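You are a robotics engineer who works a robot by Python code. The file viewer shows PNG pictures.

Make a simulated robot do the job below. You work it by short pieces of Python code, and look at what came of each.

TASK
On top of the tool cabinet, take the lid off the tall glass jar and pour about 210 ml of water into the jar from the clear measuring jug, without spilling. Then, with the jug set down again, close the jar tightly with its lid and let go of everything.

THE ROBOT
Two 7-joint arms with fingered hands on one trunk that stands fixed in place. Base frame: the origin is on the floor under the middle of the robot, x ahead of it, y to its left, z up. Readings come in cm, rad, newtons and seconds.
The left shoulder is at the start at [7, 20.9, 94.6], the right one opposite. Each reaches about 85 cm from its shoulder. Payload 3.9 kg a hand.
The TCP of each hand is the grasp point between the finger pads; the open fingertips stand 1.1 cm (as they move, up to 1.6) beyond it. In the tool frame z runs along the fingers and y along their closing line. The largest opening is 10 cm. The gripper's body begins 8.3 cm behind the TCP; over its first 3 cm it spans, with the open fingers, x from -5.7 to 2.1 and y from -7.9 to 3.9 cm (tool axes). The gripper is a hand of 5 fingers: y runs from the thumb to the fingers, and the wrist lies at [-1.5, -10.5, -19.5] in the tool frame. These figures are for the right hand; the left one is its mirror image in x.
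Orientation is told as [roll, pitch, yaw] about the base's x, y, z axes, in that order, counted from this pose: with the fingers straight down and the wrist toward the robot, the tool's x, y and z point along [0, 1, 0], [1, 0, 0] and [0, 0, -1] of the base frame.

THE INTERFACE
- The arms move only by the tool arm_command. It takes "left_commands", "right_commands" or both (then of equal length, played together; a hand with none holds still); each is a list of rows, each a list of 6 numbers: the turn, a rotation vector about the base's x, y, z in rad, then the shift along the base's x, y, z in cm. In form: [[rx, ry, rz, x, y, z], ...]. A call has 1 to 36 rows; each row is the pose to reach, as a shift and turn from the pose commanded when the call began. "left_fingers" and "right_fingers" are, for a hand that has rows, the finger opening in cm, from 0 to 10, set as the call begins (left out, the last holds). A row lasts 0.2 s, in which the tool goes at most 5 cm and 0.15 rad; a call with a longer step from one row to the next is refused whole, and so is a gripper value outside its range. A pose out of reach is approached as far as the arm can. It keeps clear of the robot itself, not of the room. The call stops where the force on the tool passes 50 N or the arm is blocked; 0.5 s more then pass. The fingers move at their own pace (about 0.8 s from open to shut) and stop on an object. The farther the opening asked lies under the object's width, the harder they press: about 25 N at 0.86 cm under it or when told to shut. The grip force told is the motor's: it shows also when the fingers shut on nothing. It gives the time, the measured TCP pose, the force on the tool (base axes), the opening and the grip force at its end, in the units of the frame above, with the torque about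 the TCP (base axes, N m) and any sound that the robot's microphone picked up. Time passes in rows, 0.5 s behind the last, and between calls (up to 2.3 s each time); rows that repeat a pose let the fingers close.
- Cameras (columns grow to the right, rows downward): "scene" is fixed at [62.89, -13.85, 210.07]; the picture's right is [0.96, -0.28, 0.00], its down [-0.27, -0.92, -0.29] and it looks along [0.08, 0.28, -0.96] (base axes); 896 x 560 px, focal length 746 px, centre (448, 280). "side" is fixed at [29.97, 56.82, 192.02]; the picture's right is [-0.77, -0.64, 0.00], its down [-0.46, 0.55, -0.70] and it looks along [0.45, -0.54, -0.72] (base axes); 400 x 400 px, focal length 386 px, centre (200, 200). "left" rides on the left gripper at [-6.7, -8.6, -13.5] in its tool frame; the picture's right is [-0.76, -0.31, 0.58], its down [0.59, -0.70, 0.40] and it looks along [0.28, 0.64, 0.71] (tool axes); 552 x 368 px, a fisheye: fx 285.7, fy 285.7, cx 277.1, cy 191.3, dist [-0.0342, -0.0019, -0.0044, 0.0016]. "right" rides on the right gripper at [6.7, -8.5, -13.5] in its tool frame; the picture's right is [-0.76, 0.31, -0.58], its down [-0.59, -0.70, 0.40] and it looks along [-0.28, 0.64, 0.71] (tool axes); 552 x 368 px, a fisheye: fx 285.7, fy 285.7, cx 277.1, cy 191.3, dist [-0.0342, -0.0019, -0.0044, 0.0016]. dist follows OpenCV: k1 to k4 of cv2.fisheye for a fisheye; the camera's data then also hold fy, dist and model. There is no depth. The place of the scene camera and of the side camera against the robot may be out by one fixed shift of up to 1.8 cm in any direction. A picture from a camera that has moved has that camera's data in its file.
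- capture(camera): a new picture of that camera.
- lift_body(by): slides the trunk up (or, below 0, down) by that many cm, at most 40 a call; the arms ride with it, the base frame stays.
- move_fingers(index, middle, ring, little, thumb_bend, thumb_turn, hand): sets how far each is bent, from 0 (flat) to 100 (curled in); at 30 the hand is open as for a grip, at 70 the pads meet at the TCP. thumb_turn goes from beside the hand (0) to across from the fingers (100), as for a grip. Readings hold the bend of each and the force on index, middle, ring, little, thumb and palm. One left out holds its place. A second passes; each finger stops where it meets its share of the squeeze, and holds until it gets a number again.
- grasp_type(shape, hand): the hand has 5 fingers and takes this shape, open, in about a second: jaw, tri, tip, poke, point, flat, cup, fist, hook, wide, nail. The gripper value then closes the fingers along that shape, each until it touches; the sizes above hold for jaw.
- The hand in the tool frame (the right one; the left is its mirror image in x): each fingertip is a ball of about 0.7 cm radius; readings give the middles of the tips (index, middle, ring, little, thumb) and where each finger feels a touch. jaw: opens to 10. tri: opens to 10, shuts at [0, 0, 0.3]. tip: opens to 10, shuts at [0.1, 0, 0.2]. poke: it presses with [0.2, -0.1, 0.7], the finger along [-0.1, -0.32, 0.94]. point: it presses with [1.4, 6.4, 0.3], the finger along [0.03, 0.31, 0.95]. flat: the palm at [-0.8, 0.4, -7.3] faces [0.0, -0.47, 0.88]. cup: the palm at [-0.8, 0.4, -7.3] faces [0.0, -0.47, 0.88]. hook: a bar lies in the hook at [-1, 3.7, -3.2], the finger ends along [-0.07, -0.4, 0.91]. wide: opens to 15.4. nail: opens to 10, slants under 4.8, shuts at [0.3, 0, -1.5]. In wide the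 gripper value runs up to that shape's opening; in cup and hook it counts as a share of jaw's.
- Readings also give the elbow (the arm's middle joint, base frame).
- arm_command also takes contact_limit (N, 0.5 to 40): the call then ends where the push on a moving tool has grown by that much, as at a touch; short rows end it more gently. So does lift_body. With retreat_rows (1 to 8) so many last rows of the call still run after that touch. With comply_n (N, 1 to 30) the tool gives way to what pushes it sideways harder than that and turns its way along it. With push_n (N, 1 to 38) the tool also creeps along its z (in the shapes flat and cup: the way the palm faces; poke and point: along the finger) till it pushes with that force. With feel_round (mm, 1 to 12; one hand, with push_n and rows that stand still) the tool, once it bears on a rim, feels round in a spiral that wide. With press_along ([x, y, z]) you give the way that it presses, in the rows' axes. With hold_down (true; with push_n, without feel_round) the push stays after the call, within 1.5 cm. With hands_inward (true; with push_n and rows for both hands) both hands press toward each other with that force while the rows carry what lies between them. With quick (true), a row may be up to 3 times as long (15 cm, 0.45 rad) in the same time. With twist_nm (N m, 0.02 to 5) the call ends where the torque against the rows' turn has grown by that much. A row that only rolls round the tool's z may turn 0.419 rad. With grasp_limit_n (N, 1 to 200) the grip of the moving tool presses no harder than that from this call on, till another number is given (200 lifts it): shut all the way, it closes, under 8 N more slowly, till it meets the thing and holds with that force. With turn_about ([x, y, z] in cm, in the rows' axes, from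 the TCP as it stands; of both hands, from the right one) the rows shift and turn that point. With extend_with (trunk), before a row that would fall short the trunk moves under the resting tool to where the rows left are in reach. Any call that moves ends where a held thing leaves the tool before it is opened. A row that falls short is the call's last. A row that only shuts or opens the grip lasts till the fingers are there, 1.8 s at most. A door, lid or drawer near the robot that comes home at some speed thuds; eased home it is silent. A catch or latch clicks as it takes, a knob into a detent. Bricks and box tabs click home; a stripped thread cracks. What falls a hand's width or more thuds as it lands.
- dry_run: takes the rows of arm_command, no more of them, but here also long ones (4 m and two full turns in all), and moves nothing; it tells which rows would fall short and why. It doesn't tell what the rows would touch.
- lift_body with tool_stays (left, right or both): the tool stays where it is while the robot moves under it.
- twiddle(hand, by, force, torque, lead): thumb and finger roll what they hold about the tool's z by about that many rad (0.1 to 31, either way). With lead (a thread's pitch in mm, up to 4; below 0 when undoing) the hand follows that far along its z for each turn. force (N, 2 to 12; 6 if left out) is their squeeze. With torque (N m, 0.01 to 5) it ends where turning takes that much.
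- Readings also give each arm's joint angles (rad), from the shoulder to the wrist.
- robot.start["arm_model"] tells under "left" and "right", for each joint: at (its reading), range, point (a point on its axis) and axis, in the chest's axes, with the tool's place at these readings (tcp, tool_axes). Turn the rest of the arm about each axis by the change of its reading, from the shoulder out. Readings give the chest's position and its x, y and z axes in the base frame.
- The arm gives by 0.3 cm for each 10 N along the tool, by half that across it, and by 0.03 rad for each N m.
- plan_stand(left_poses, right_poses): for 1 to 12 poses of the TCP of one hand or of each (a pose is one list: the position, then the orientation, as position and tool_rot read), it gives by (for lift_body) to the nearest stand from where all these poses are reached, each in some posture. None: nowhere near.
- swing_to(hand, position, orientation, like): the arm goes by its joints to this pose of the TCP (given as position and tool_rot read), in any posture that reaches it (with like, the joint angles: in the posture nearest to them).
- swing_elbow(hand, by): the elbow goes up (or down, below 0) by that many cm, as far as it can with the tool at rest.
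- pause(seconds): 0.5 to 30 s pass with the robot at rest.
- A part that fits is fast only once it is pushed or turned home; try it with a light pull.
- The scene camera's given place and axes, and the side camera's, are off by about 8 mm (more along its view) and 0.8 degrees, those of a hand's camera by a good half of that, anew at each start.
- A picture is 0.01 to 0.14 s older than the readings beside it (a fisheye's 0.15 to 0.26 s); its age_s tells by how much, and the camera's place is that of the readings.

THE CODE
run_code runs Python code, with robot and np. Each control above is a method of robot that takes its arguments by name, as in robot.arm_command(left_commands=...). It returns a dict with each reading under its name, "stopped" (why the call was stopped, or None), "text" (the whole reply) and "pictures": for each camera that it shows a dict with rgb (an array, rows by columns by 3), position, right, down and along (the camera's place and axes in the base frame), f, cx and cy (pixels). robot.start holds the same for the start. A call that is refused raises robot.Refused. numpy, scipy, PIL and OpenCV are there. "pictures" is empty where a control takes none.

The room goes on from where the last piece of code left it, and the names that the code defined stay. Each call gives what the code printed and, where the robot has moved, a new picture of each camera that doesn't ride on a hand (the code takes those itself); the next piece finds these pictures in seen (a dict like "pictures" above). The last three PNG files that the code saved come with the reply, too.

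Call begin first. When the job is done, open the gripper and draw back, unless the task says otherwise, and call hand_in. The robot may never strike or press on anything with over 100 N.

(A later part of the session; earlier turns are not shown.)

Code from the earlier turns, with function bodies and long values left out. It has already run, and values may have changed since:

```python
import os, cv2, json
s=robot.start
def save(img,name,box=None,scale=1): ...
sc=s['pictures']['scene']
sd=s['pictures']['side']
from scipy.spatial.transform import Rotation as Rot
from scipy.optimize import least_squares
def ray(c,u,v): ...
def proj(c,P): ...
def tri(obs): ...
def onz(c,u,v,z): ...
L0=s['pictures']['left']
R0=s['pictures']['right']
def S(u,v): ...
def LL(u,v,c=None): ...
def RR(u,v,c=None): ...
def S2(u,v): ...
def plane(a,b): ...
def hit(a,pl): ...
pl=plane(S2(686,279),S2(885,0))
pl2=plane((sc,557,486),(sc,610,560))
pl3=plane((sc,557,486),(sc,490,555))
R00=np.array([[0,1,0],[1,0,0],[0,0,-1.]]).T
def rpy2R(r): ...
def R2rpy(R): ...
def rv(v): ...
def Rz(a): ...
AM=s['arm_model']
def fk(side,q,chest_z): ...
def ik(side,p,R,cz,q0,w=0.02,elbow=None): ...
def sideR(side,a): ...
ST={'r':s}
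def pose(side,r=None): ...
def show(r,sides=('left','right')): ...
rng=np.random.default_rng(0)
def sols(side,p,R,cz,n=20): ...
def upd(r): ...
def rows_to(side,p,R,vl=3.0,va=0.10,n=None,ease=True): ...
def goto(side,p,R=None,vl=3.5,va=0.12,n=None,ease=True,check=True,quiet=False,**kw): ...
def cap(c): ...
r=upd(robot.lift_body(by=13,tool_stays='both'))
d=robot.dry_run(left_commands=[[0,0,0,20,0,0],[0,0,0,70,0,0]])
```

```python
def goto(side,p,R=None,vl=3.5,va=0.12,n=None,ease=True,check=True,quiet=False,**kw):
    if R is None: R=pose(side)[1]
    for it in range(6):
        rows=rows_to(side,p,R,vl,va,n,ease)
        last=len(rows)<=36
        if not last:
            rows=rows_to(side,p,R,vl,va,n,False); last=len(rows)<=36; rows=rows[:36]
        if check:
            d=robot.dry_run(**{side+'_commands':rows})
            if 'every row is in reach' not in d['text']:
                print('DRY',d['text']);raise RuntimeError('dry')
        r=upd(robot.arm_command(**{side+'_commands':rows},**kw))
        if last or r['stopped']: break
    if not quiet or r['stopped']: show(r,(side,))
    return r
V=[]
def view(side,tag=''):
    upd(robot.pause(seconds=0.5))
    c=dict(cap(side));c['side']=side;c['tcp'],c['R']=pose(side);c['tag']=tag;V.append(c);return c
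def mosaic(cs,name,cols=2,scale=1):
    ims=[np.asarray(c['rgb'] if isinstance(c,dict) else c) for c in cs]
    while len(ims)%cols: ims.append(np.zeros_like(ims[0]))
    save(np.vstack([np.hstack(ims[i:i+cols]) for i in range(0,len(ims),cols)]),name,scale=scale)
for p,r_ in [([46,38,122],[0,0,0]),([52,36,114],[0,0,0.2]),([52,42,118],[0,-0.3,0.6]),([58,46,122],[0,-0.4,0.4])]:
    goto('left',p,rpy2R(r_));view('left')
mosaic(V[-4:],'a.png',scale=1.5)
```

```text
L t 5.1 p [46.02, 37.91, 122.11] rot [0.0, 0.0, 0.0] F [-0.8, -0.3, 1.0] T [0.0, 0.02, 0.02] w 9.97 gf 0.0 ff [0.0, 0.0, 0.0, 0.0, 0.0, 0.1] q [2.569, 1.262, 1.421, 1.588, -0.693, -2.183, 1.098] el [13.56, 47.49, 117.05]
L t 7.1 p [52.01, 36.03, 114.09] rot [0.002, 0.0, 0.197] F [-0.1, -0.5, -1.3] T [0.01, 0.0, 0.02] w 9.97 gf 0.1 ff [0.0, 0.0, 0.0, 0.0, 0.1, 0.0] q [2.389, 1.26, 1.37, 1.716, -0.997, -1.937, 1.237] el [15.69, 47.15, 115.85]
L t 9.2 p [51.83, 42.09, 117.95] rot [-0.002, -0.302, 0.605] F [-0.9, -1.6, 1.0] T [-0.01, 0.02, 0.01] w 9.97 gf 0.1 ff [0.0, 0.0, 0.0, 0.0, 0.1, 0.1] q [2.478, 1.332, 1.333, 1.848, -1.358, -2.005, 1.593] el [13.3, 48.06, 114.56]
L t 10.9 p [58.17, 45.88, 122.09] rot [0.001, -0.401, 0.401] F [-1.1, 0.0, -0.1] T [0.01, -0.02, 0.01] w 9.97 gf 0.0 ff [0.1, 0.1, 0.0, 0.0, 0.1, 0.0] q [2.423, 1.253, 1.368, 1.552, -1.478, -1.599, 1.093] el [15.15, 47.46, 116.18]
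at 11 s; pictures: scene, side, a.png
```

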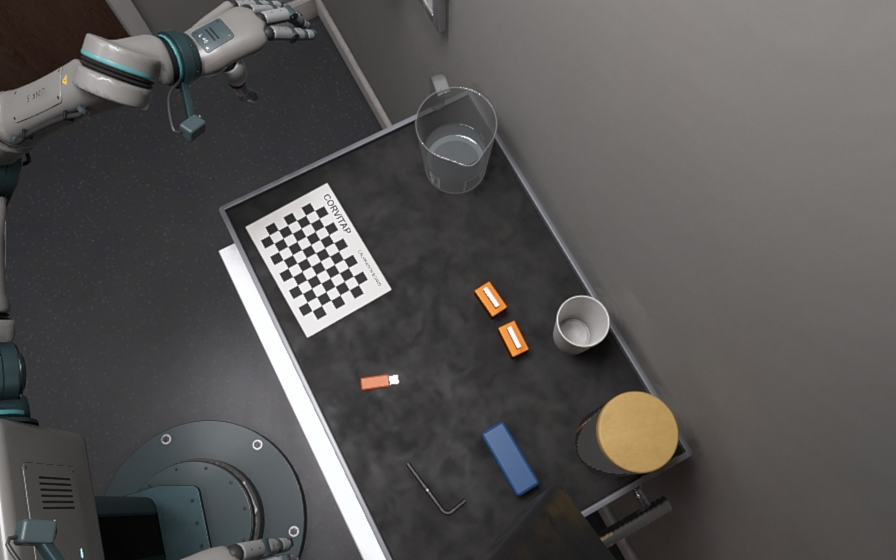

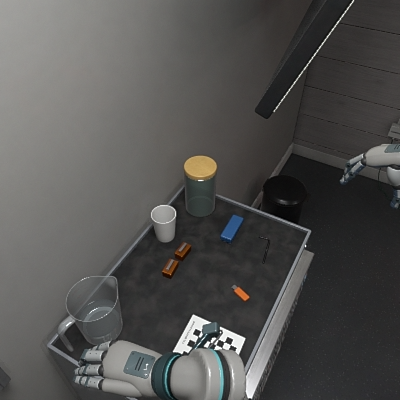

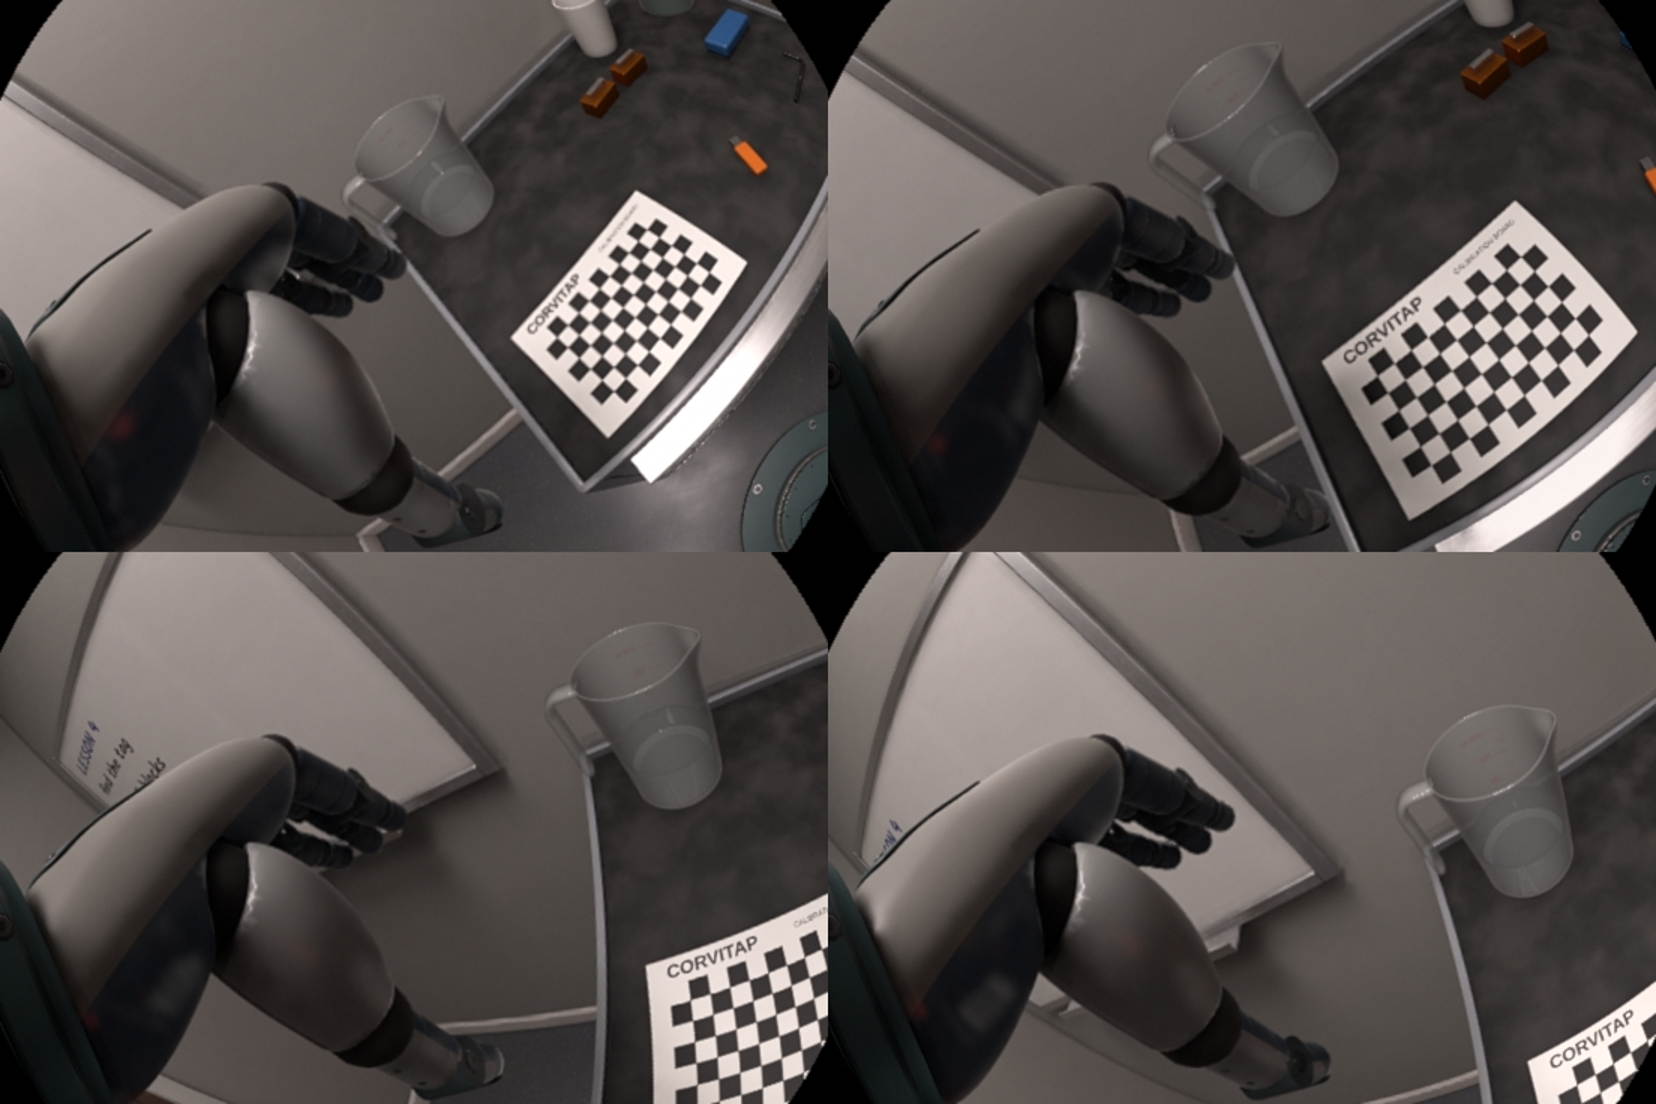

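```python
for p,r_ in [([58,40,120],[0,0.2,-0.2]),([50,30,118],[0.25,-0.1,0.5]),([48,34,122],[-0.35,0,0.1]),([44,36,116],[0,0.1,-0.5]),([48,40,120],[0,0,0])]:
    goto('left',p,rpy2R(r_),quiet=True);view('left')
mosaic(V[-5:],'a.png',cols=3)
goto('left',[42,48,122],rpy2R([0,-0.2,0.3]))
for p,r_ in [([46,2,120],[0,0,0.3]),([50,12,116],[0,0,0.1]),([48,8,120],[0.3,-0.1,0.5]),([54,12,118],[-0.15,0.1,0.4]),([48,-8,120],[0,-0.3,0.2])]:
    goto('right',p,rpy2R(r_),quiet=True);view('right')
show(ST['r'])
mosaic(V[-5:],'b.png',cols=3)
```

```text
L t 26.7 p [42.16, 47.99, 121.95] rot [0.005, -0.201, 0.304] F [0.8, 0.2, -1.3] T [0.01, 0.03, -0.02] w 9.97 gf 0.1 ff [0.1, 0.0, 0.0, 0.1, 0.0, 0.0] q [2.745, 1.52, 1.37, 1.738, -0.979, -2.199, 1.162] el [9.25, 49.37, 111.3]
L t 38.5 p [42.16, 47.97, 121.93] rot [0.004, -0.199, 0.305] F [0.0, 0.1, -0.5] T [-0.01, 0.02, 0.0] w 9.97 gf 0.1 ff [0.0, 0.0, 0.0, 0.0, 0.0, 0.0] q [2.744, 1.525, 1.37, 1.745, -0.981, -2.197, 1.162] el [9.26, 49.79, 111.4]
R t 38.5 p [47.93, -8.19, 119.92] rot [-0.001, -0.302, 0.204] F [0.2, 0.3, -0.4] T [0.03, 0.01, 0.0] w 9.98 gf 0.0 ff [0.0, 0.0, 0.0, 0.1, 0.0, 0.0] q [2.595, 0.885, 1.353, 2.009, -1.073, -1.503, 1.417] el [18.14, -41.41, 124.92]
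at 39 s; pictures: scene, side, a.png, b.png
```

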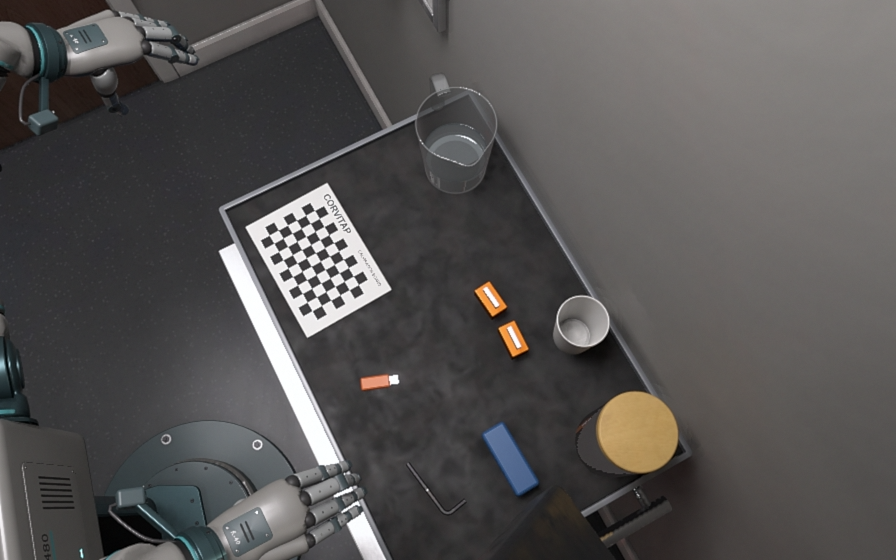

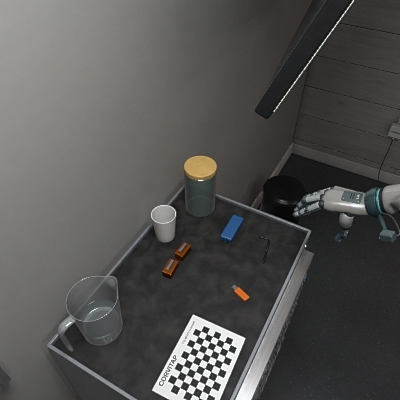

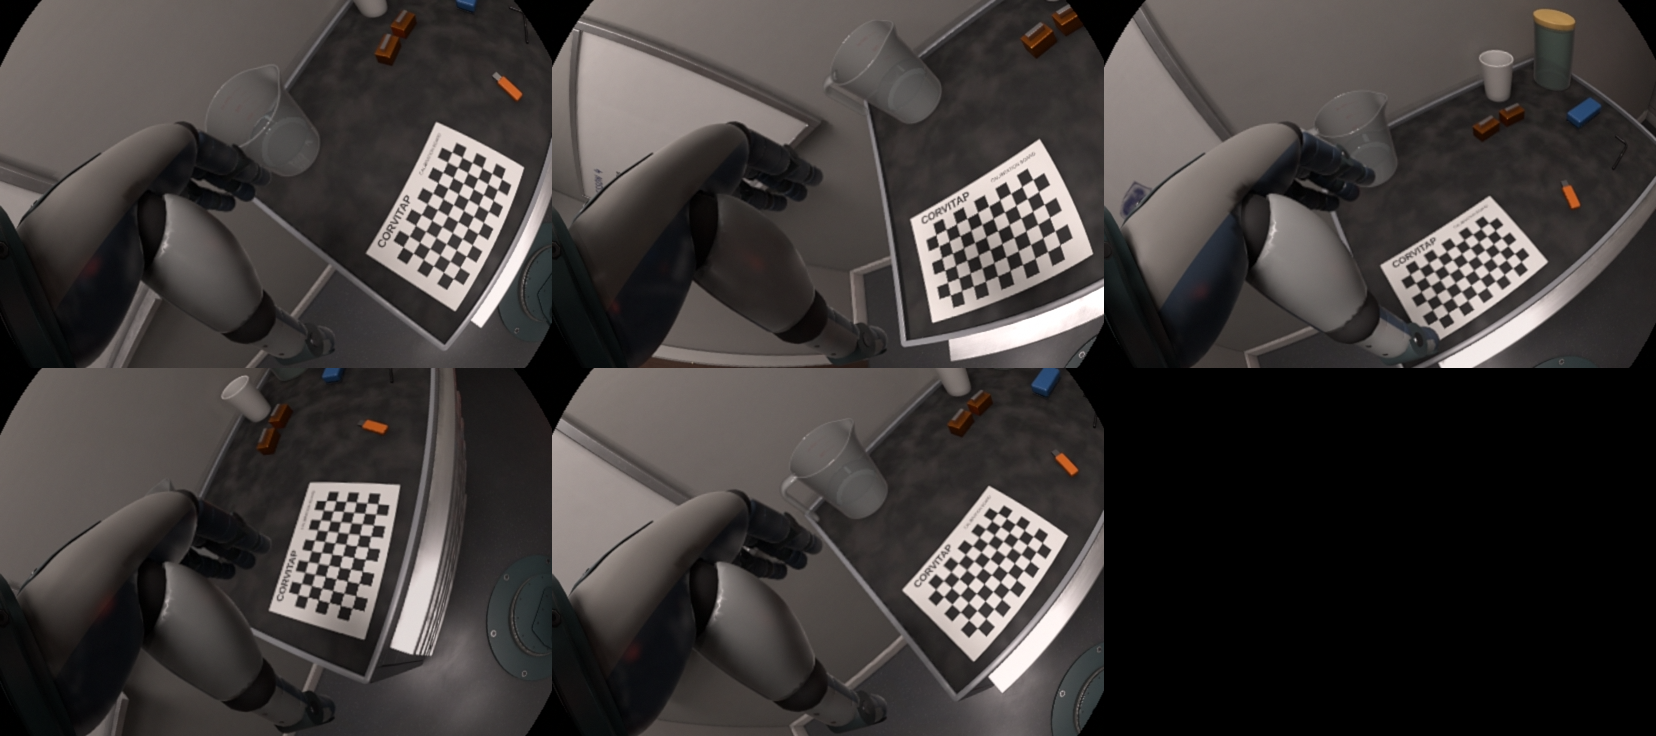

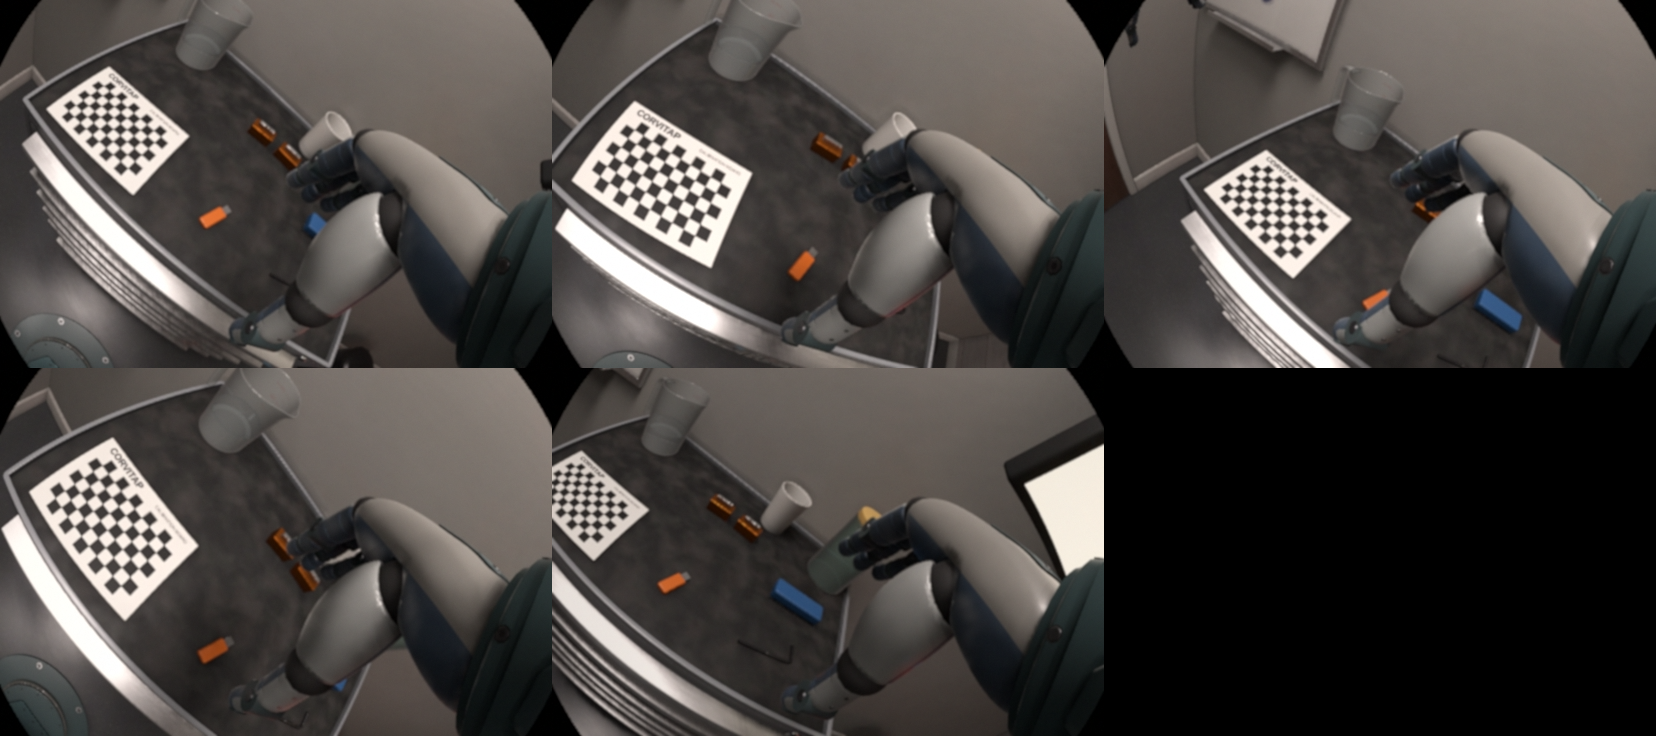

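```python
for c,sd_ in((L0,'left'),(R0,'right')):
    c['side']=sd_;c['tcp'],c['R']=pose(sd_,s)
sc['side']='scene';sd['side']='side'
def corners(c):
    g=cv2.cvtColor(np.asarray(c['rgb']).astype(np.uint8),cv2.COLOR_RGB2GRAY);g=cv2.resize(g,None,fx=3,fy=3,interpolation=cv2.INTER_CUBIC)
    ok,cs=cv2.findChessboardCornersSB(g,(9,6),flags=cv2.CALIB_CB_ACCURACY|cv2.CALIB_CB_EXHAUSTIVE)
    if not ok: return None
    cs=(cs.reshape(-1,2)+.5)/3-.5
    P=np.array([onz(c,u,v,97) for u,v in cs]).reshape(6,9,3);cs=cs.reshape(6,9,2)
    if P[0,0,1]>P[0,-1,1]: cs=cs[:,::-1];P=P[:,::-1]
    if P[0,0,0]>P[-1,0,0]: cs=cs[::-1];P=P[::-1]
    return cs.reshape(-1,2),P
CB=[]
for i,c in enumerate([sc,sd,L0,R0]+V):
    o=corners(c)
    if o is not None: CB.append((c,o[0]));print(i,c['side'],o[1][0,0],o[1][-1,-1])
def camM(c): return np.array([c['right'],c['down'],c['along']],float).T
def corr(c,x,side=None):
    d=dict(c);M=camM(c);U,_,Vt=np.linalg.svd(M);M=U@Vt
    d['position']=np.array(c['position'])+M@x[:3];M=M@rv(x[3:6]);d['right'],d['down'],d['along']=M.T;return d
gi,gj=np.meshgrid(np.arange(6),np.arange(9),indexing='ij');G=np.stack([gi.ravel(),gj.ravel(),0*gi.ravel()],1).astype(float)
def board(b): return (Rz(b[3])@(G*b[4]).T).T+b[:3]
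def res(x):
    B=board(x[:5]);o=[]
    for c,cs in CB:
        if c['side'] in('left','right'):
            k=5 if c['side']=='left' else 11
            o.append((proj(corr(c,x[k:k+6]),B)-cs).ravel()/3)
    o.append(x[5:8]/.5);o.append(x[11:14]/.5);o.append(x[8:11]/.01);o.append(x[14:17]/.01)
    return np.concatenate(o)
x0=np.r_[50,20,97,12,1.7,np.zeros(12)]
rs=least_squares(res,x0);x=rs.x
print(np.round(x,4).tolist());print(np.std(rs.fun[:-12])*3)
for c,cs in CB:
    if c['side'] in('left','right'):
        k=5 if c['side']=='left' else 11
        e=proj(corr(c,x[k:k+6]),board(x[:5]))-cs;print(c['side'],e.mean(0),e.std(0))
    else:
        e=proj(c,board(x[:5]))-cs;print(c['side'],e.mean(0),e.std(0))
CAL={'left':x[5:11],'right':x[11:17]};BRD=x[:5]
```

```text
1 side [50.73 19.96 97.  ] [55.68 34.55 97.  ]
[50.0, 20.0, 97.0, 12.0, 1.7, 0.0, 0.0, 0.0, 0.0, 0.0, 0.0, 0.0, 0.0, 0.0, 0.0, 0.0, 0.0]
numpy/_core/_methods.py:222: RuntimeWarning: Degrees of freedom <= 0 for slice
  ret = _var(a, axis=axis, dtype=dtype, out=out, ddof=ddof,
numpy/_core/_methods.py:180: RuntimeWarning: invalid value encountered in divide
  arrmean = um.true_divide(arrmean, div, out=arrmean,
numpy/_core/_methods.py:214: RuntimeWarning: invalid value encountered in scalar divide
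  ret = ret.dtype.type(ret / rcount)
nan
side [0.63 2.13] [0.86 0.79]
at 39 s; pictures: none, as the robot has not moved
```

```python
def rect(c,z,x0,x1,y0,y1,k=15):
    xs=np.arange(x0,x1,1/k);ys=np.arange(y0,y1,1/k);X,Y=np.meshgrid(xs,ys[::-1])
    P=np.stack([X.ravel(),Y.ravel(),np.full(X.size,z)],1);uv=proj(c,P).astype(np.float32).reshape(*X.shape,2)
    return cv2.remap(np.asarray(c['rgb']).astype(np.uint8),uv[...,0],uv[...,1],cv2.INTER_CUBIC),uv,xs,ys[::-1]
from scipy.ndimage import map_coordinates
def corners(c):
    im,uv,xs,ys=rect(c,97,40,68,12,44);g=cv2.cvtColor(im,cv2.COLOR_RGB2GRAY)
    ok,cs=cv2.findChessboardCorners(g,(9,6))
    if not ok: ok,cs=cv2.findChessboardCornersSB(g,(9,6),flags=cv2.CALIB_CB_NORMALIZE_IMAGE)
    if not ok: return None
    cs=cv2.cornerSubPix(g,cs.astype(np.float32),(8,8),(-1,-1),(3,50,0.001)).reshape(-1,2)
    cs=np.stack([map_coordinates(uv[...,i],[cs[:,1],cs[:,0]],order=1) for i in(0,1)],1).astype(float)
    P=np.array([onz(c,u,v,97) for u,v in cs]).reshape(6,9,3);cs=cs.reshape(6,9,2)
    if P[0,0,1]>P[0,-1,1]: cs=cs[:,::-1];P=P[:,::-1]
    if P[0,0,0]>P[-1,0,0]: cs=cs[::-1];P=P[::-1]
    return cs.reshape(-1,2),P
CB=[]
for i,c in enumerate([sc,sd,L0,R0]+V):
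    o=corners(c)
    if o is not None: CB.append((c,o[0]));print(i,c['side'],o[1][0,0],o[1][-1,-1])
mosaic([rect(c,97,40,68,12,44)[0] for c in [sc,sd,L0,R0]+V[:4]],'a.png',cols=4)
```

```text
1 side [50.75 19.99 97.  ] [55.63 34.55 97.  ]
4 left [51.09 18.96 97.  ] [56.  33.5 97. ]
5 left [50.99 19.01 97.  ] [55.92 33.5  97.  ]
14 right [51.24 20.72 97.  ] [55.99 34.81 97.  ]
15 right [51.02 20.58 97.  ] [55.73 34.6  97.  ]
16 right [51.28 20.79 97.  ] [56.02 34.8  97.  ]
at 39 s; pictures: a.png
```

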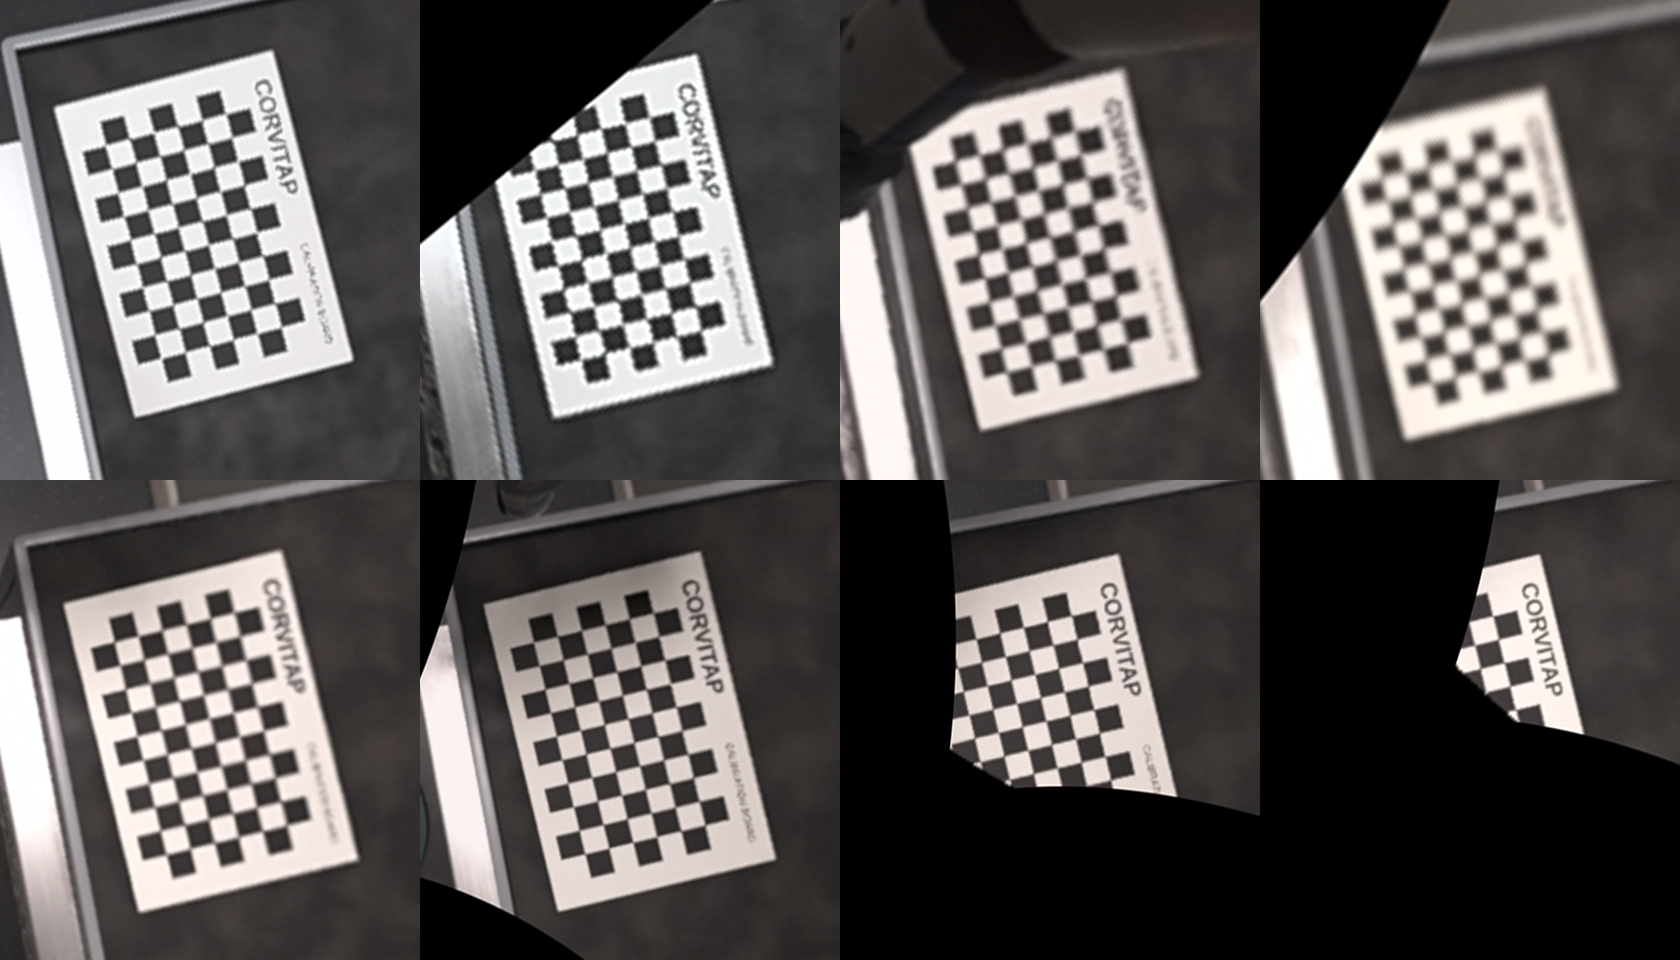

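```python
def corners(c):
    im,uv,xs,ys=rect(c,97,40,68,12,44);g=cv2.cvtColor(im,cv2.COLOR_RGB2GRAY)
    ok,cs=cv2.findChessboardCorners(g,(10,6))
    if not ok: ok,cs=cv2.findChessboardCornersSB(g,(10,6),flags=cv2.CALIB_CB_NORMALIZE_IMAGE)
    if not ok: return None
    cs=cv2.cornerSubPix(g,cs.astype(np.float32),(9,9),(-1,-1),(3,50,0.001)).reshape(-1,2)
    cs=np.stack([map_coordinates(uv[...,i],[cs[:,1],cs[:,0]],order=1) for i in(0,1)],1).astype(float)
    P=np.array([onz(c,u,v,97) for u,v in cs]).reshape(6,10,3);cs=cs.reshape(6,10,2)
    if P[0,0,1]>P[0,-1,1]: cs=cs[:,::-1];P=P[:,::-1]
    if P[0,0,0]>P[-1,0,0]: cs=cs[::-1];P=P[::-1]
    return cs.reshape(-1,2),P
CB=[]
for i,c in enumerate([sc,sd,L0,R0]+V):
    o=corners(c)
    if o is not None: CB.append((c,o[0]));print(i,c['side'],o[1][0,0],o[1][-1,-1])
gi,gj=np.meshgrid(np.arange(6),np.arange(10),indexing='ij');G=np.stack([gi.ravel(),gj.ravel(),0*gi.ravel()],1).astype(float)
rs=least_squares(res,x0);x=rs.x
print(np.round(x,4).tolist());print(np.std(rs.fun[:-12])*3)
for c,cs in CB:
    if c['side'] in('left','right'):
        k=5 if c['side']=='left' else 11
        e=proj(corr(c,x[k:k+6]),board(x[:5]))-cs;print(c['side'],e.mean(0),e.std(0))
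    else:
        e=proj(c,board(x[:5]))-cs;print(c['side'],e.mean(0),e.std(0))
CAL={'left':x[5:11],'right':x[11:17]};BRD=x[:5]
```

```text
0 scene [50.74 20.05 97.  ] [55.03 36.35 97.  ]
1 side [50.74 19.99 97.  ] [55.3 36.1 97. ]
2 left [51.12 19.13 97.  ] [55.64 35.22 97.  ]
3 right [51.45 18.43 97.  ] [55.8  33.94 97.  ]
4 left [51.09 18.96 97.  ] [55.6  35.11 97.  ]
5 left [50.99 19.01 97.  ] [55.55 35.08 97.  ]
8 left [51.04 19.02 97.  ] [55.55 35.17 97.  ]
9 left [51.17 18.83 97.  ] [55.74 34.85 97.  ]
10 left [51.2  19.41 97.  ] [55.69 35.53 97.  ]
11 left [51.16 19.29 97.  ] [55.62 35.39 97.  ]
12 left [51.11 18.9  97.  ] [55.63 35.03 97.  ]
13 right [51.61 19.01 97.  ] [55.96 34.53 97.  ]
14 right [51.62 19.18 97.  ] [55.99 34.81 97.  ]
15 right [51.42 19.07 97.  ] [55.74 34.6  97.  ]
16 right [51.67 19.28 97.  ] [56.02 34.8  97.  ]
[51.4661, 19.4942, 96.4717, 13.8703, 1.6077, 0.1485, -0.0662, 1.0714, -0.0077, -0.0003, 0.0032, 0.0023, 0.3546, -0.3972, 0.0106, -0.0057, 0.0016]
0.41616505676040305
scene [6.12 3.86] [0.65 0.5 ]
side [-0.57 -2.59] [0.47 0.52]
left [-0.26 -0.12] [0.17 0.2 ]
right [-0.17 -0.36] [0.11 0.18]
left [-0.2   0.08] [0.21 0.19]
left [-0.41 -0.18] [0.22 0.34]
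left [-0.02 -0.07] [0.23 0.19]
left [ 0.24 -0.  ] [0.14 0.3 ]
left [0.86 0.18] [0.18 0.23]
left [ 0.09 -0.47] [0.24 0.25]
left [-0.32  0.62] [0.2  0.23]
right [-0.2   0.54] [0.12 0.18]
right [-0.38  0.4 ] [0.17 0.38]
right [ 0.55 -0.42] [0.12 0.21]
right [ 0.13 -0.26] [0.14 0.31]
at 39 s; pictures: none, as the robot has not moved
```

```python
def C(c,side=None):
    side=side or c.get('side')
    return corr(c,CAL[side]) if side in CAL else c
def fitfixed(c,pts,uvs,w=None):
    def f(x): 
        e=(proj(corr(c,x),pts)-uvs)
        if w is not None: e=e*w[:,None]
        return np.r_[e.ravel(),x[:3]/1.2,x[3:]/0.012]
    r=least_squares(f,np.zeros(6));return r.x,r.fun[:-6]
for c,cs in CB[:2]:
    CAL[c['side']],e=fitfixed(c,board(BRD),cs,np.ones(60));print(c['side'],np.round(CAL[c['side']],4).tolist(),e.std())
def crop3(c,P,half_cm,size=400,up=True):
    # virtual pinhole view toward P, world-up
    c=C(c);o=np.array(c['position']);a=np.array(P,float)-o;dist=np.linalg.norm(a);a/=dist
    rgt=np.cross(a,[0,0,1.]) if abs(a[2])<0.9 else np.cross(a,[1.,0,0])*-1*-1;rgt/=np.linalg.norm(rgt);dn=np.cross(a,rgt)
    f=size/2*dist/half_cm
    v=dict(position=o,right=rgt,down=dn,along=a,f=f,cx=size/2-.5,cy=size/2-.5)
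    U,W=np.meshgrid(np.arange(size),np.arange(size))
    D=((U-v['cx'])/f)[...,None]*rgt+((W-v['cy'])/f)[...,None]*dn+a
    uv=proj(c,o+D.reshape(-1,3)).astype(np.float32).reshape(size,size,2)
    v['rgb']=cv2.remap(np.asarray(c['rgb']).astype(np.uint8),uv[...,0],uv[...,1],cv2.INTER_CUBIC);return v
def enh(v,lo=1,hi=99.5):
    im=np.asarray(v['rgb']).astype(float);a,b=np.percentile(im,lo),np.percentile(im,hi);d=dict(v);d['rgb']=np.clip((im-a)/(b-a)*255,0,255).astype(np.uint8);return d
JV=[crop3(c,[78,39,104],12,550) for c in [V[1],V[2],V[3],V[4],V[11],sc]]
mosaic([enh(v) for v in JV],'a.png',cols=3)
AV=[crop3(c,[88,-12,105],13,550) for c in [L0,R0,V[6],sd,sc,V[13]]]
mosaic(AV,'b.png',cols=3)
```

```text
scene [0.0053, 0.4178, 2.0895, -0.003, 0.0046, 0.0104] 0.18055066235558068
side [-0.2354, 0.4312, 1.8268, 0.0026, 0.0007, -0.001] 0.26741332534581347
at 39 s; pictures: a.png, b.png
```

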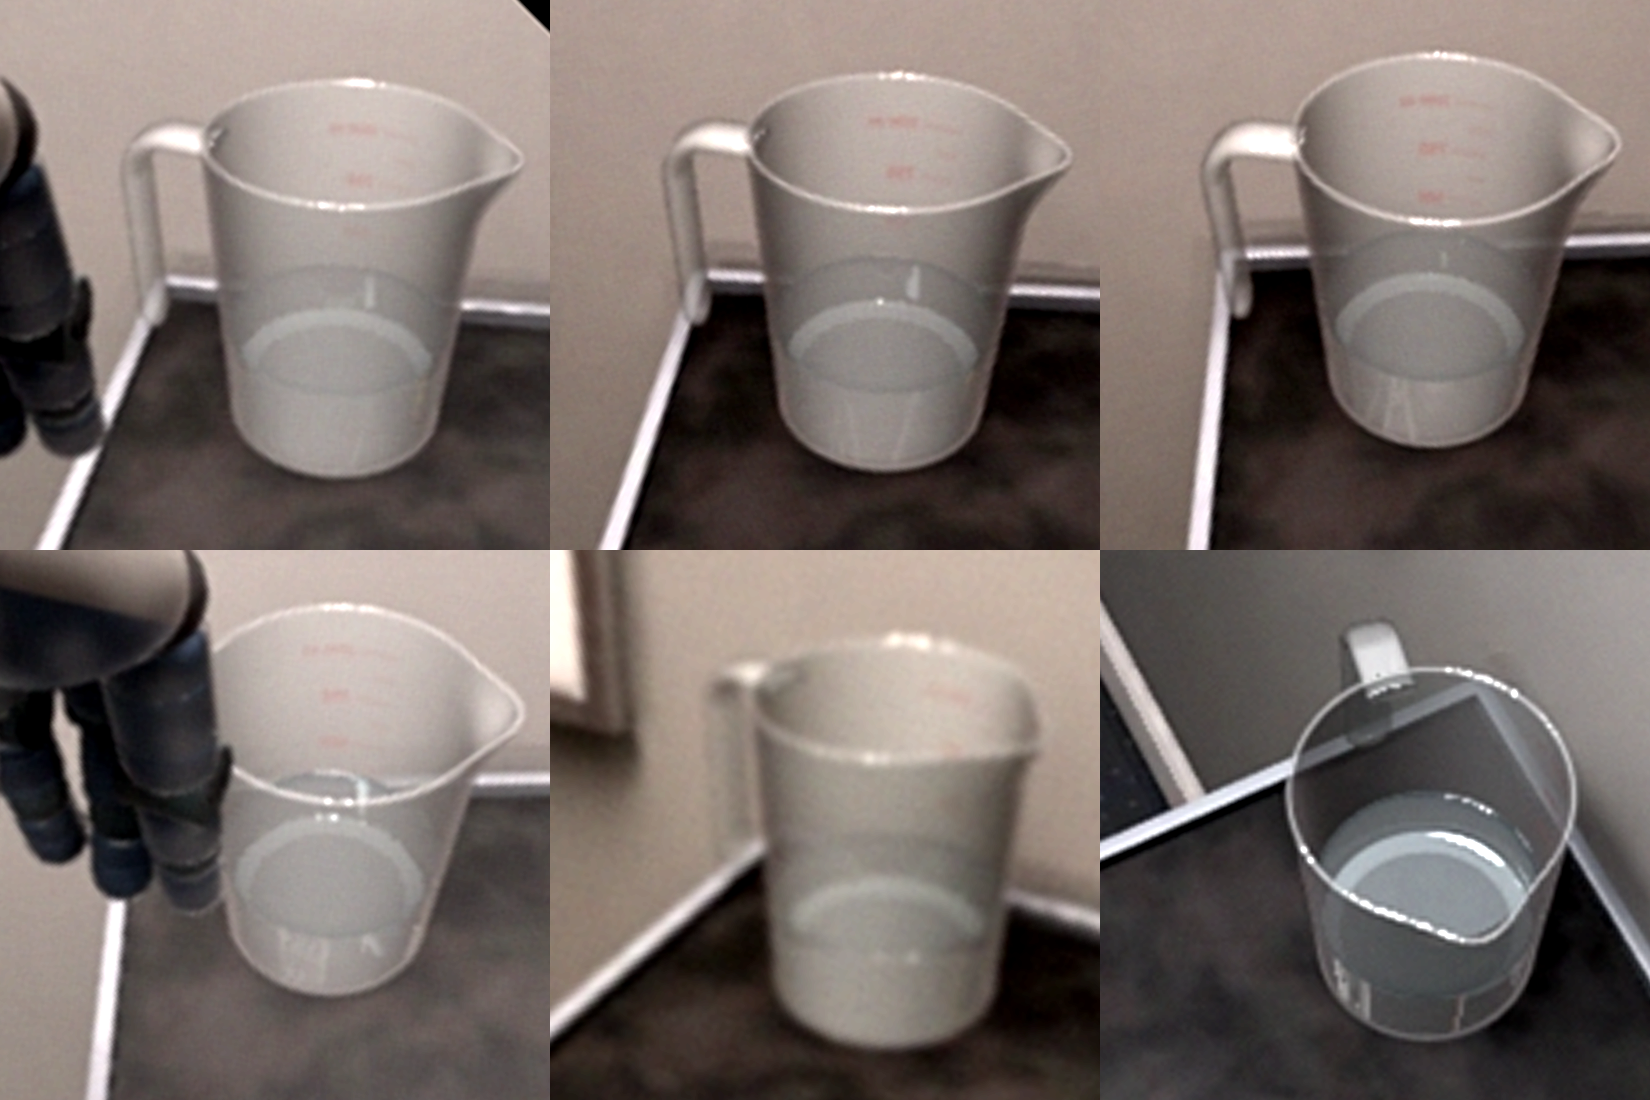

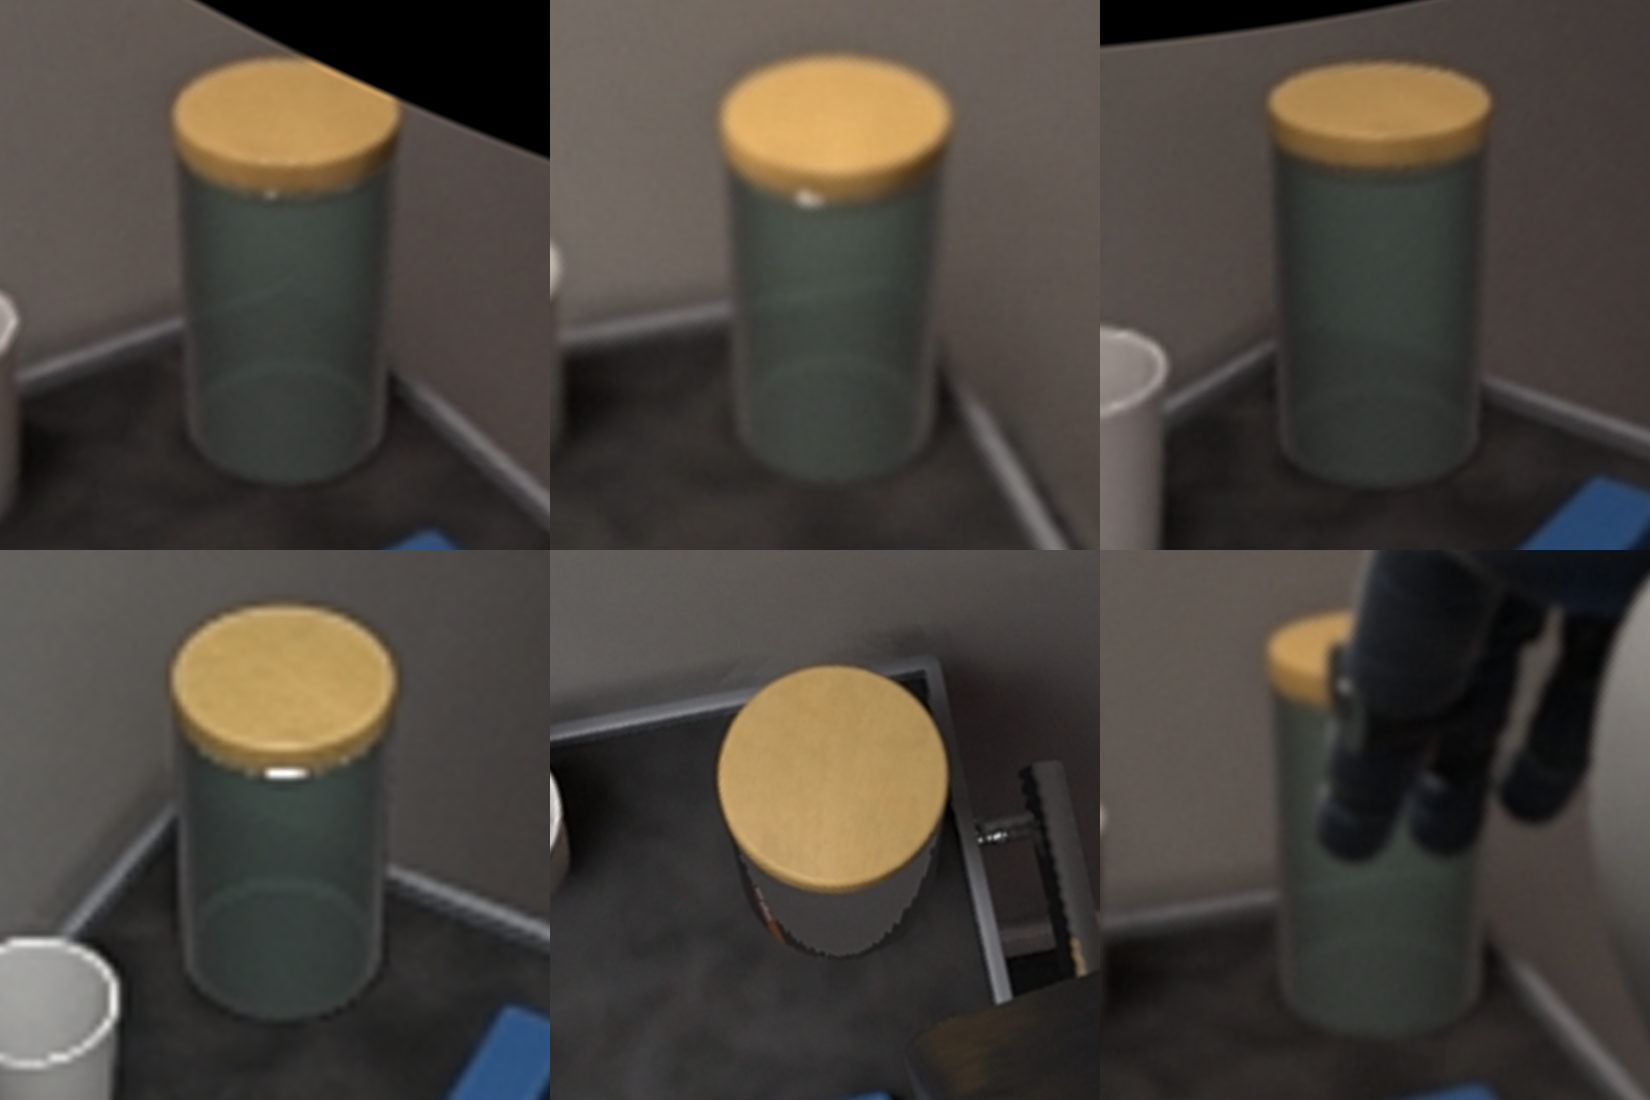

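```python
def circ(c,r,n=360,Rm=None):
    t=np.linspace(0,2*np.pi,n,endpoint=False);P=np.stack([r*np.cos(t),r*np.sin(t),0*t],1)
    if Rm is not None: P=P@Rm.T
    return P+np.array(c,float)
def fitcirc(obs,x0,fixz=None,fixr=None):
    def f(x):
        o=[]
        for c,u,v in obs:
            z=x[2] if fixz is None else fixz; r=x[3] if fixr is None else fixr
            p=onz(c,u,v,z);dv=p[:2]-x[:2];q=np.r_[x[:2]+dv/np.linalg.norm(dv)*r,z]
            t=np.array([-dv[1],dv[0],0])/np.linalg.norm(dv)
            a,b=proj(c,[q,q+.05*t]);tt=(b-a)/np.linalg.norm(b-a);e=np.array([u,v])-a
            o.append(e[0]*tt[1]-e[1]*tt[0])
        return np.array(o)
    r=least_squares(f,np.array(x0,float));return r.x,np.round(r.fun,1)
def M(vs,u,v,cols=3,sz=550): return (vs[int(v//sz)*cols+int(u//sz)],u%sz,v%sz)
lid=[(173,115),(401,115),(280,57),(720,118),(953,118),(835,54),(1268,103),(1492,103),(1380,61),(171,682),(398,682),(284,604),(718,776),(949,776),(833,665),(1267,655)]
print('lid top',fitcirc([M(AV,*p) for p in lid],[88,-12,113,5]))
lidb=[(287,192),(835,200),(1380,168),(284,768),(834,892)]
xl=fitcirc([M(AV,*p) for p in lid],[88,-12,113,5])[0]
for p in lidb:
    c,u,v=M(AV,*p);o,d=ray(c,u,v);ts=np.linspace(20,130,5000);P=o+ts[:,None]*d;rr=np.hypot(P[:,0]-xl[0],P[:,1]-xl[1]);print('lid bottom z',P[np.argmax(rr<xl[3])][2])
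base=[(186,420),(388,420),(287,483),(733,420),(936,420),(835,481),(1279,435),(1480,435),(1380,484),(182,955),(384,955),(283,1018),(1380,1036)]
print('base',fitcirc([M(AV,*p) for p in base],[88,-12,96.6,4.8]))
rim=[(206,148),(350,81),(340,208),(750,146),(895,74),(880,211),(1297,140),(1435,54),(1430,223),(335,605),(330,803),(1288,795),(1576,795),(1432,669),(755,705),(890,637)]
print('jug rim',fitcirc([M(JV,*p) for p in rim],[78,38,111,5.7]))
jb=[(231,405),(440,405),(335,477),(777,395),(986,395),(882,471),(1329,365),(1530,365),(1428,446),(330,995),(228,905),(1420,1038),(884,1048),(773,985),(998,985)]
print('jug base',fitcirc([M(JV,*p) for p in jb],[78,38,96.5,4.7]))
wt=[(338,264),(338,393),(885,258),(885,392),(1430,380),(1430,236),(1430,790),(1430,1000),(330,936),(330,770)]
print('water',fitcirc([M(JV,*p) for p in wt],[78,38,101,4.9]))
print('spout',tri([M(JV,*p) for p in [(521,159),(1070,155),(1618,144),(521,712),(1475,941)]]))
print('handle end',tri([M(JV,*p) for p in [(155,322),(699,322),(1242,315),(1366,738)]]))
print('handle corner',tri([M(JV,*p) for p in [(138,143),(679,143),(1222,145),(1368,632),(722,682)]]))
print('handle root',tri([M(JV,*p) for p in [(210,142),(754,140),(1300,140),(1388,688)]]))
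```

```text
lid top (array([ 87.97, -12.5 , 113.83,   5.1 ]), array([ 2.6, -0.4,  1.1,  0.4, -0.4, -2.5, -2.8,  3. ,  1.3,  2.1, -2.6, -1.8,  2.5,  1.3,  0.1, -5.7]))
lid bottom z 112.40755826352682
lid bottom z 112.44356210147629
lid bottom z 112.28776833465106
lid bottom z 112.97105036595286
lid bottom z 113.8165911346086
base (array([ 88.04, -12.57,  96.39,   5.09]), array([ 1.9, -2.4, -2. , -2.5, -0.2,  0.3, -1.9,  3.9, -1.1,  2.2, -1. ,  1.6,  1. ]))
jug rim (array([ 79.74,  36.41, 110.37,   5.96]), array([ 2. ,  3.6, -4.1, -1.2,  1.4, -2. ,  2. , -4.9,  6.3,  1.3, -1.8,  0.3,  1.1, -2.4, -1.2, -2.4]))
jug base (array([79.58, 36.51, 96.29,  5.09]), array([ 2.2, -1.5, -2.6, -1.1, -0.3, -1.7,  1.9, -2.5,  7.2,  1.1,  0.3,  5.1, -4.4, -5.2,  0.6]))
water (array([ 80.37,  36.78, 100.26,   5.13]), array([ 0.1,  1.1,  1.6, -0.3,  4.6,  2.2, -2.2, -2.2, -2.5, -0.4]))
spout (array([ 79.55,  29.59, 110.46]), [0.12, 0.04, 0.18, 0.07, 0.07])
handle end (array([79.63, 45.94, 98.75]), [0.11, 0.1, 0.12, 0.18])
handle corner (array([ 79.55,  45.91, 108.61]), [0.07, 0.11, 0.45, 0.14, 0.49])
handle root (array([ 79.62,  42.44, 109.31]), [0.2, 0.11, 0.28, 0.03])
at 39 s; pictures: none, as the robot has not moved
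```

```python
TZ=96.4
JAR0=np.array([88.0,-12.5]);JUG0=np.array([79.65,36.45])
def pitchdown(side,a,b):
    R=sideR(side,a);ax=np.cross([0,0,1.],R[:,2]);return rv(ax*np.radians(b))@R
def dry(side,poses):
    p0,R0_=pose(side)
    rows=[list(map(float,np.r_[Rot.from_matrix(R@R0_.T).as_rotvec(),np.array(p)-p0])) for p,R in poses]
    return robot.dry_run(**{side+'_commands':rows})['text']
Rg=pitchdown('right',34,4)
zt=Rg[:,2]
pg=np.r_[JAR0,106.5]
print(dry('right',[([60,-22,114],Rg),(pg-14*zt,Rg),(pg,Rg),(pg+1.0*zt,Rg),(pg+2*zt,Rg),(pg+3*zt,Rg),([68,5,112],pitchdown('right',60,4))]))
goto('right',[60,-22,114],Rg)
r=upd(robot.grasp_type(shape='wide',hand='right'));print(r['right_grip_width'],r['right_bend'],r['right_fingertips'])
for w in (15.4,13,11,10,9,15.4):
    r=upd(robot.arm_command(right_commands=[[0]*6]*3,right_fingers=w));print(w,r['right_grip_width'],r['right_bend'],r['right_fingertips'])
c=view('right');save(c['rgb'],'a.png',scale=2)
```

```text
right hand would fall short: row 3, 4, 5, 6 (row 3: joint 5, 7 at its end (1 is at the shoulder); short by 2.5 cm and 0.017 rad; another posture of the arm reaches the last pose; with extend_with the robot looks for a place from which the rows are in reach)
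right fingertips at the last pose, as now bent (base frame): [[72.9, 2.4, 112.7], [73.2, 2.6, 111.0], [72.9, 2.1, 109.3], [71.5, 0.4, 107.9], [63.2, 8.3, 112.1]]
R t 43.6 p [60.11, -21.93, 113.99] rot [1.498, -0.003, -0.974] F [-0.7, 0.2, 0.5] T [0.0, -0.02, 0.01] w 9.98 gf 0.1 ff [0.0, 0.1, 0.0, 0.0, 0.0, 0.0] q [0.927, 1.276, 2.475, 2.276, -2.489, -1.213, 3.011] el [16.31, -47.81, 103.08]
15.25 [11.0, 14.0, 12.0, 0.0, 0.0, 100.0] [[0.6, 8.19, -1.86], [-1.13, 8.31, -1.46], [-2.74, 8.18, -1.6], [-4.6, 7.32, -3.94], [-0.04, -8.48, -1.4]]
15.4 15.35 [10.0, 13.0, 10.0, 0.0, 0.0, 100.0] [[0.65, 8.39, -2.03], [-1.03, 8.4, -1.51], [-2.74, 8.41, -1.95], [-4.66, 7.66, -4.31], [-0.04, -8.48, -1.4]]
13 13.03 [21.0, 21.0, 20.0, 11.0, 0.0, 100.0] [[0.61, 7.12, -0.95], [-1.09, 7.21, -0.69], [-2.78, 7.24, -0.83], [-4.4, 6.66, -3.17], [-0.11, -7.38, -0.33]]
11 10.94 [27.0, 27.0, 27.0, 25.0, 8.0, 99.0] [[0.57, 6.09, -0.3], [-1.02, 6.18, 0.11], [-2.76, 6.19, -0.15], [-4.48, 5.83, -2.34], [0.01, -6.31, 0.05]]
10 9.96 [31.0, 31.0, 29.0, 29.0, 28.0, 98.0] [[0.58, 5.51, -0.01], [-1.09, 5.59, 0.41], [-2.72, 5.83, 0.12], [-4.4, 5.47, -2.13], [-0.03, -5.74, 0.28]]
9 8.99 [34.0, 34.0, 34.0, 34.0, 35.0, 98.0] [[0.56, 5.15, 0.11], [-1.08, 5.23, 0.42], [-2.67, 5.31, 0.08], [-4.3, 5.03, -1.88], [-0.07, -5.24, 0.25]]
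15.4 15.34 [11.0, 13.0, 10.0, 0.0, 0.0, 100.0] [[0.6, 8.24, -2.04], [-1.03, 8.43, -1.58], [-2.75, 8.34, -1.96], [-4.75, 7.58, -4.26], [0.02, -8.54, -1.34]]
at 53 s; pictures: scene, side, a.png
```

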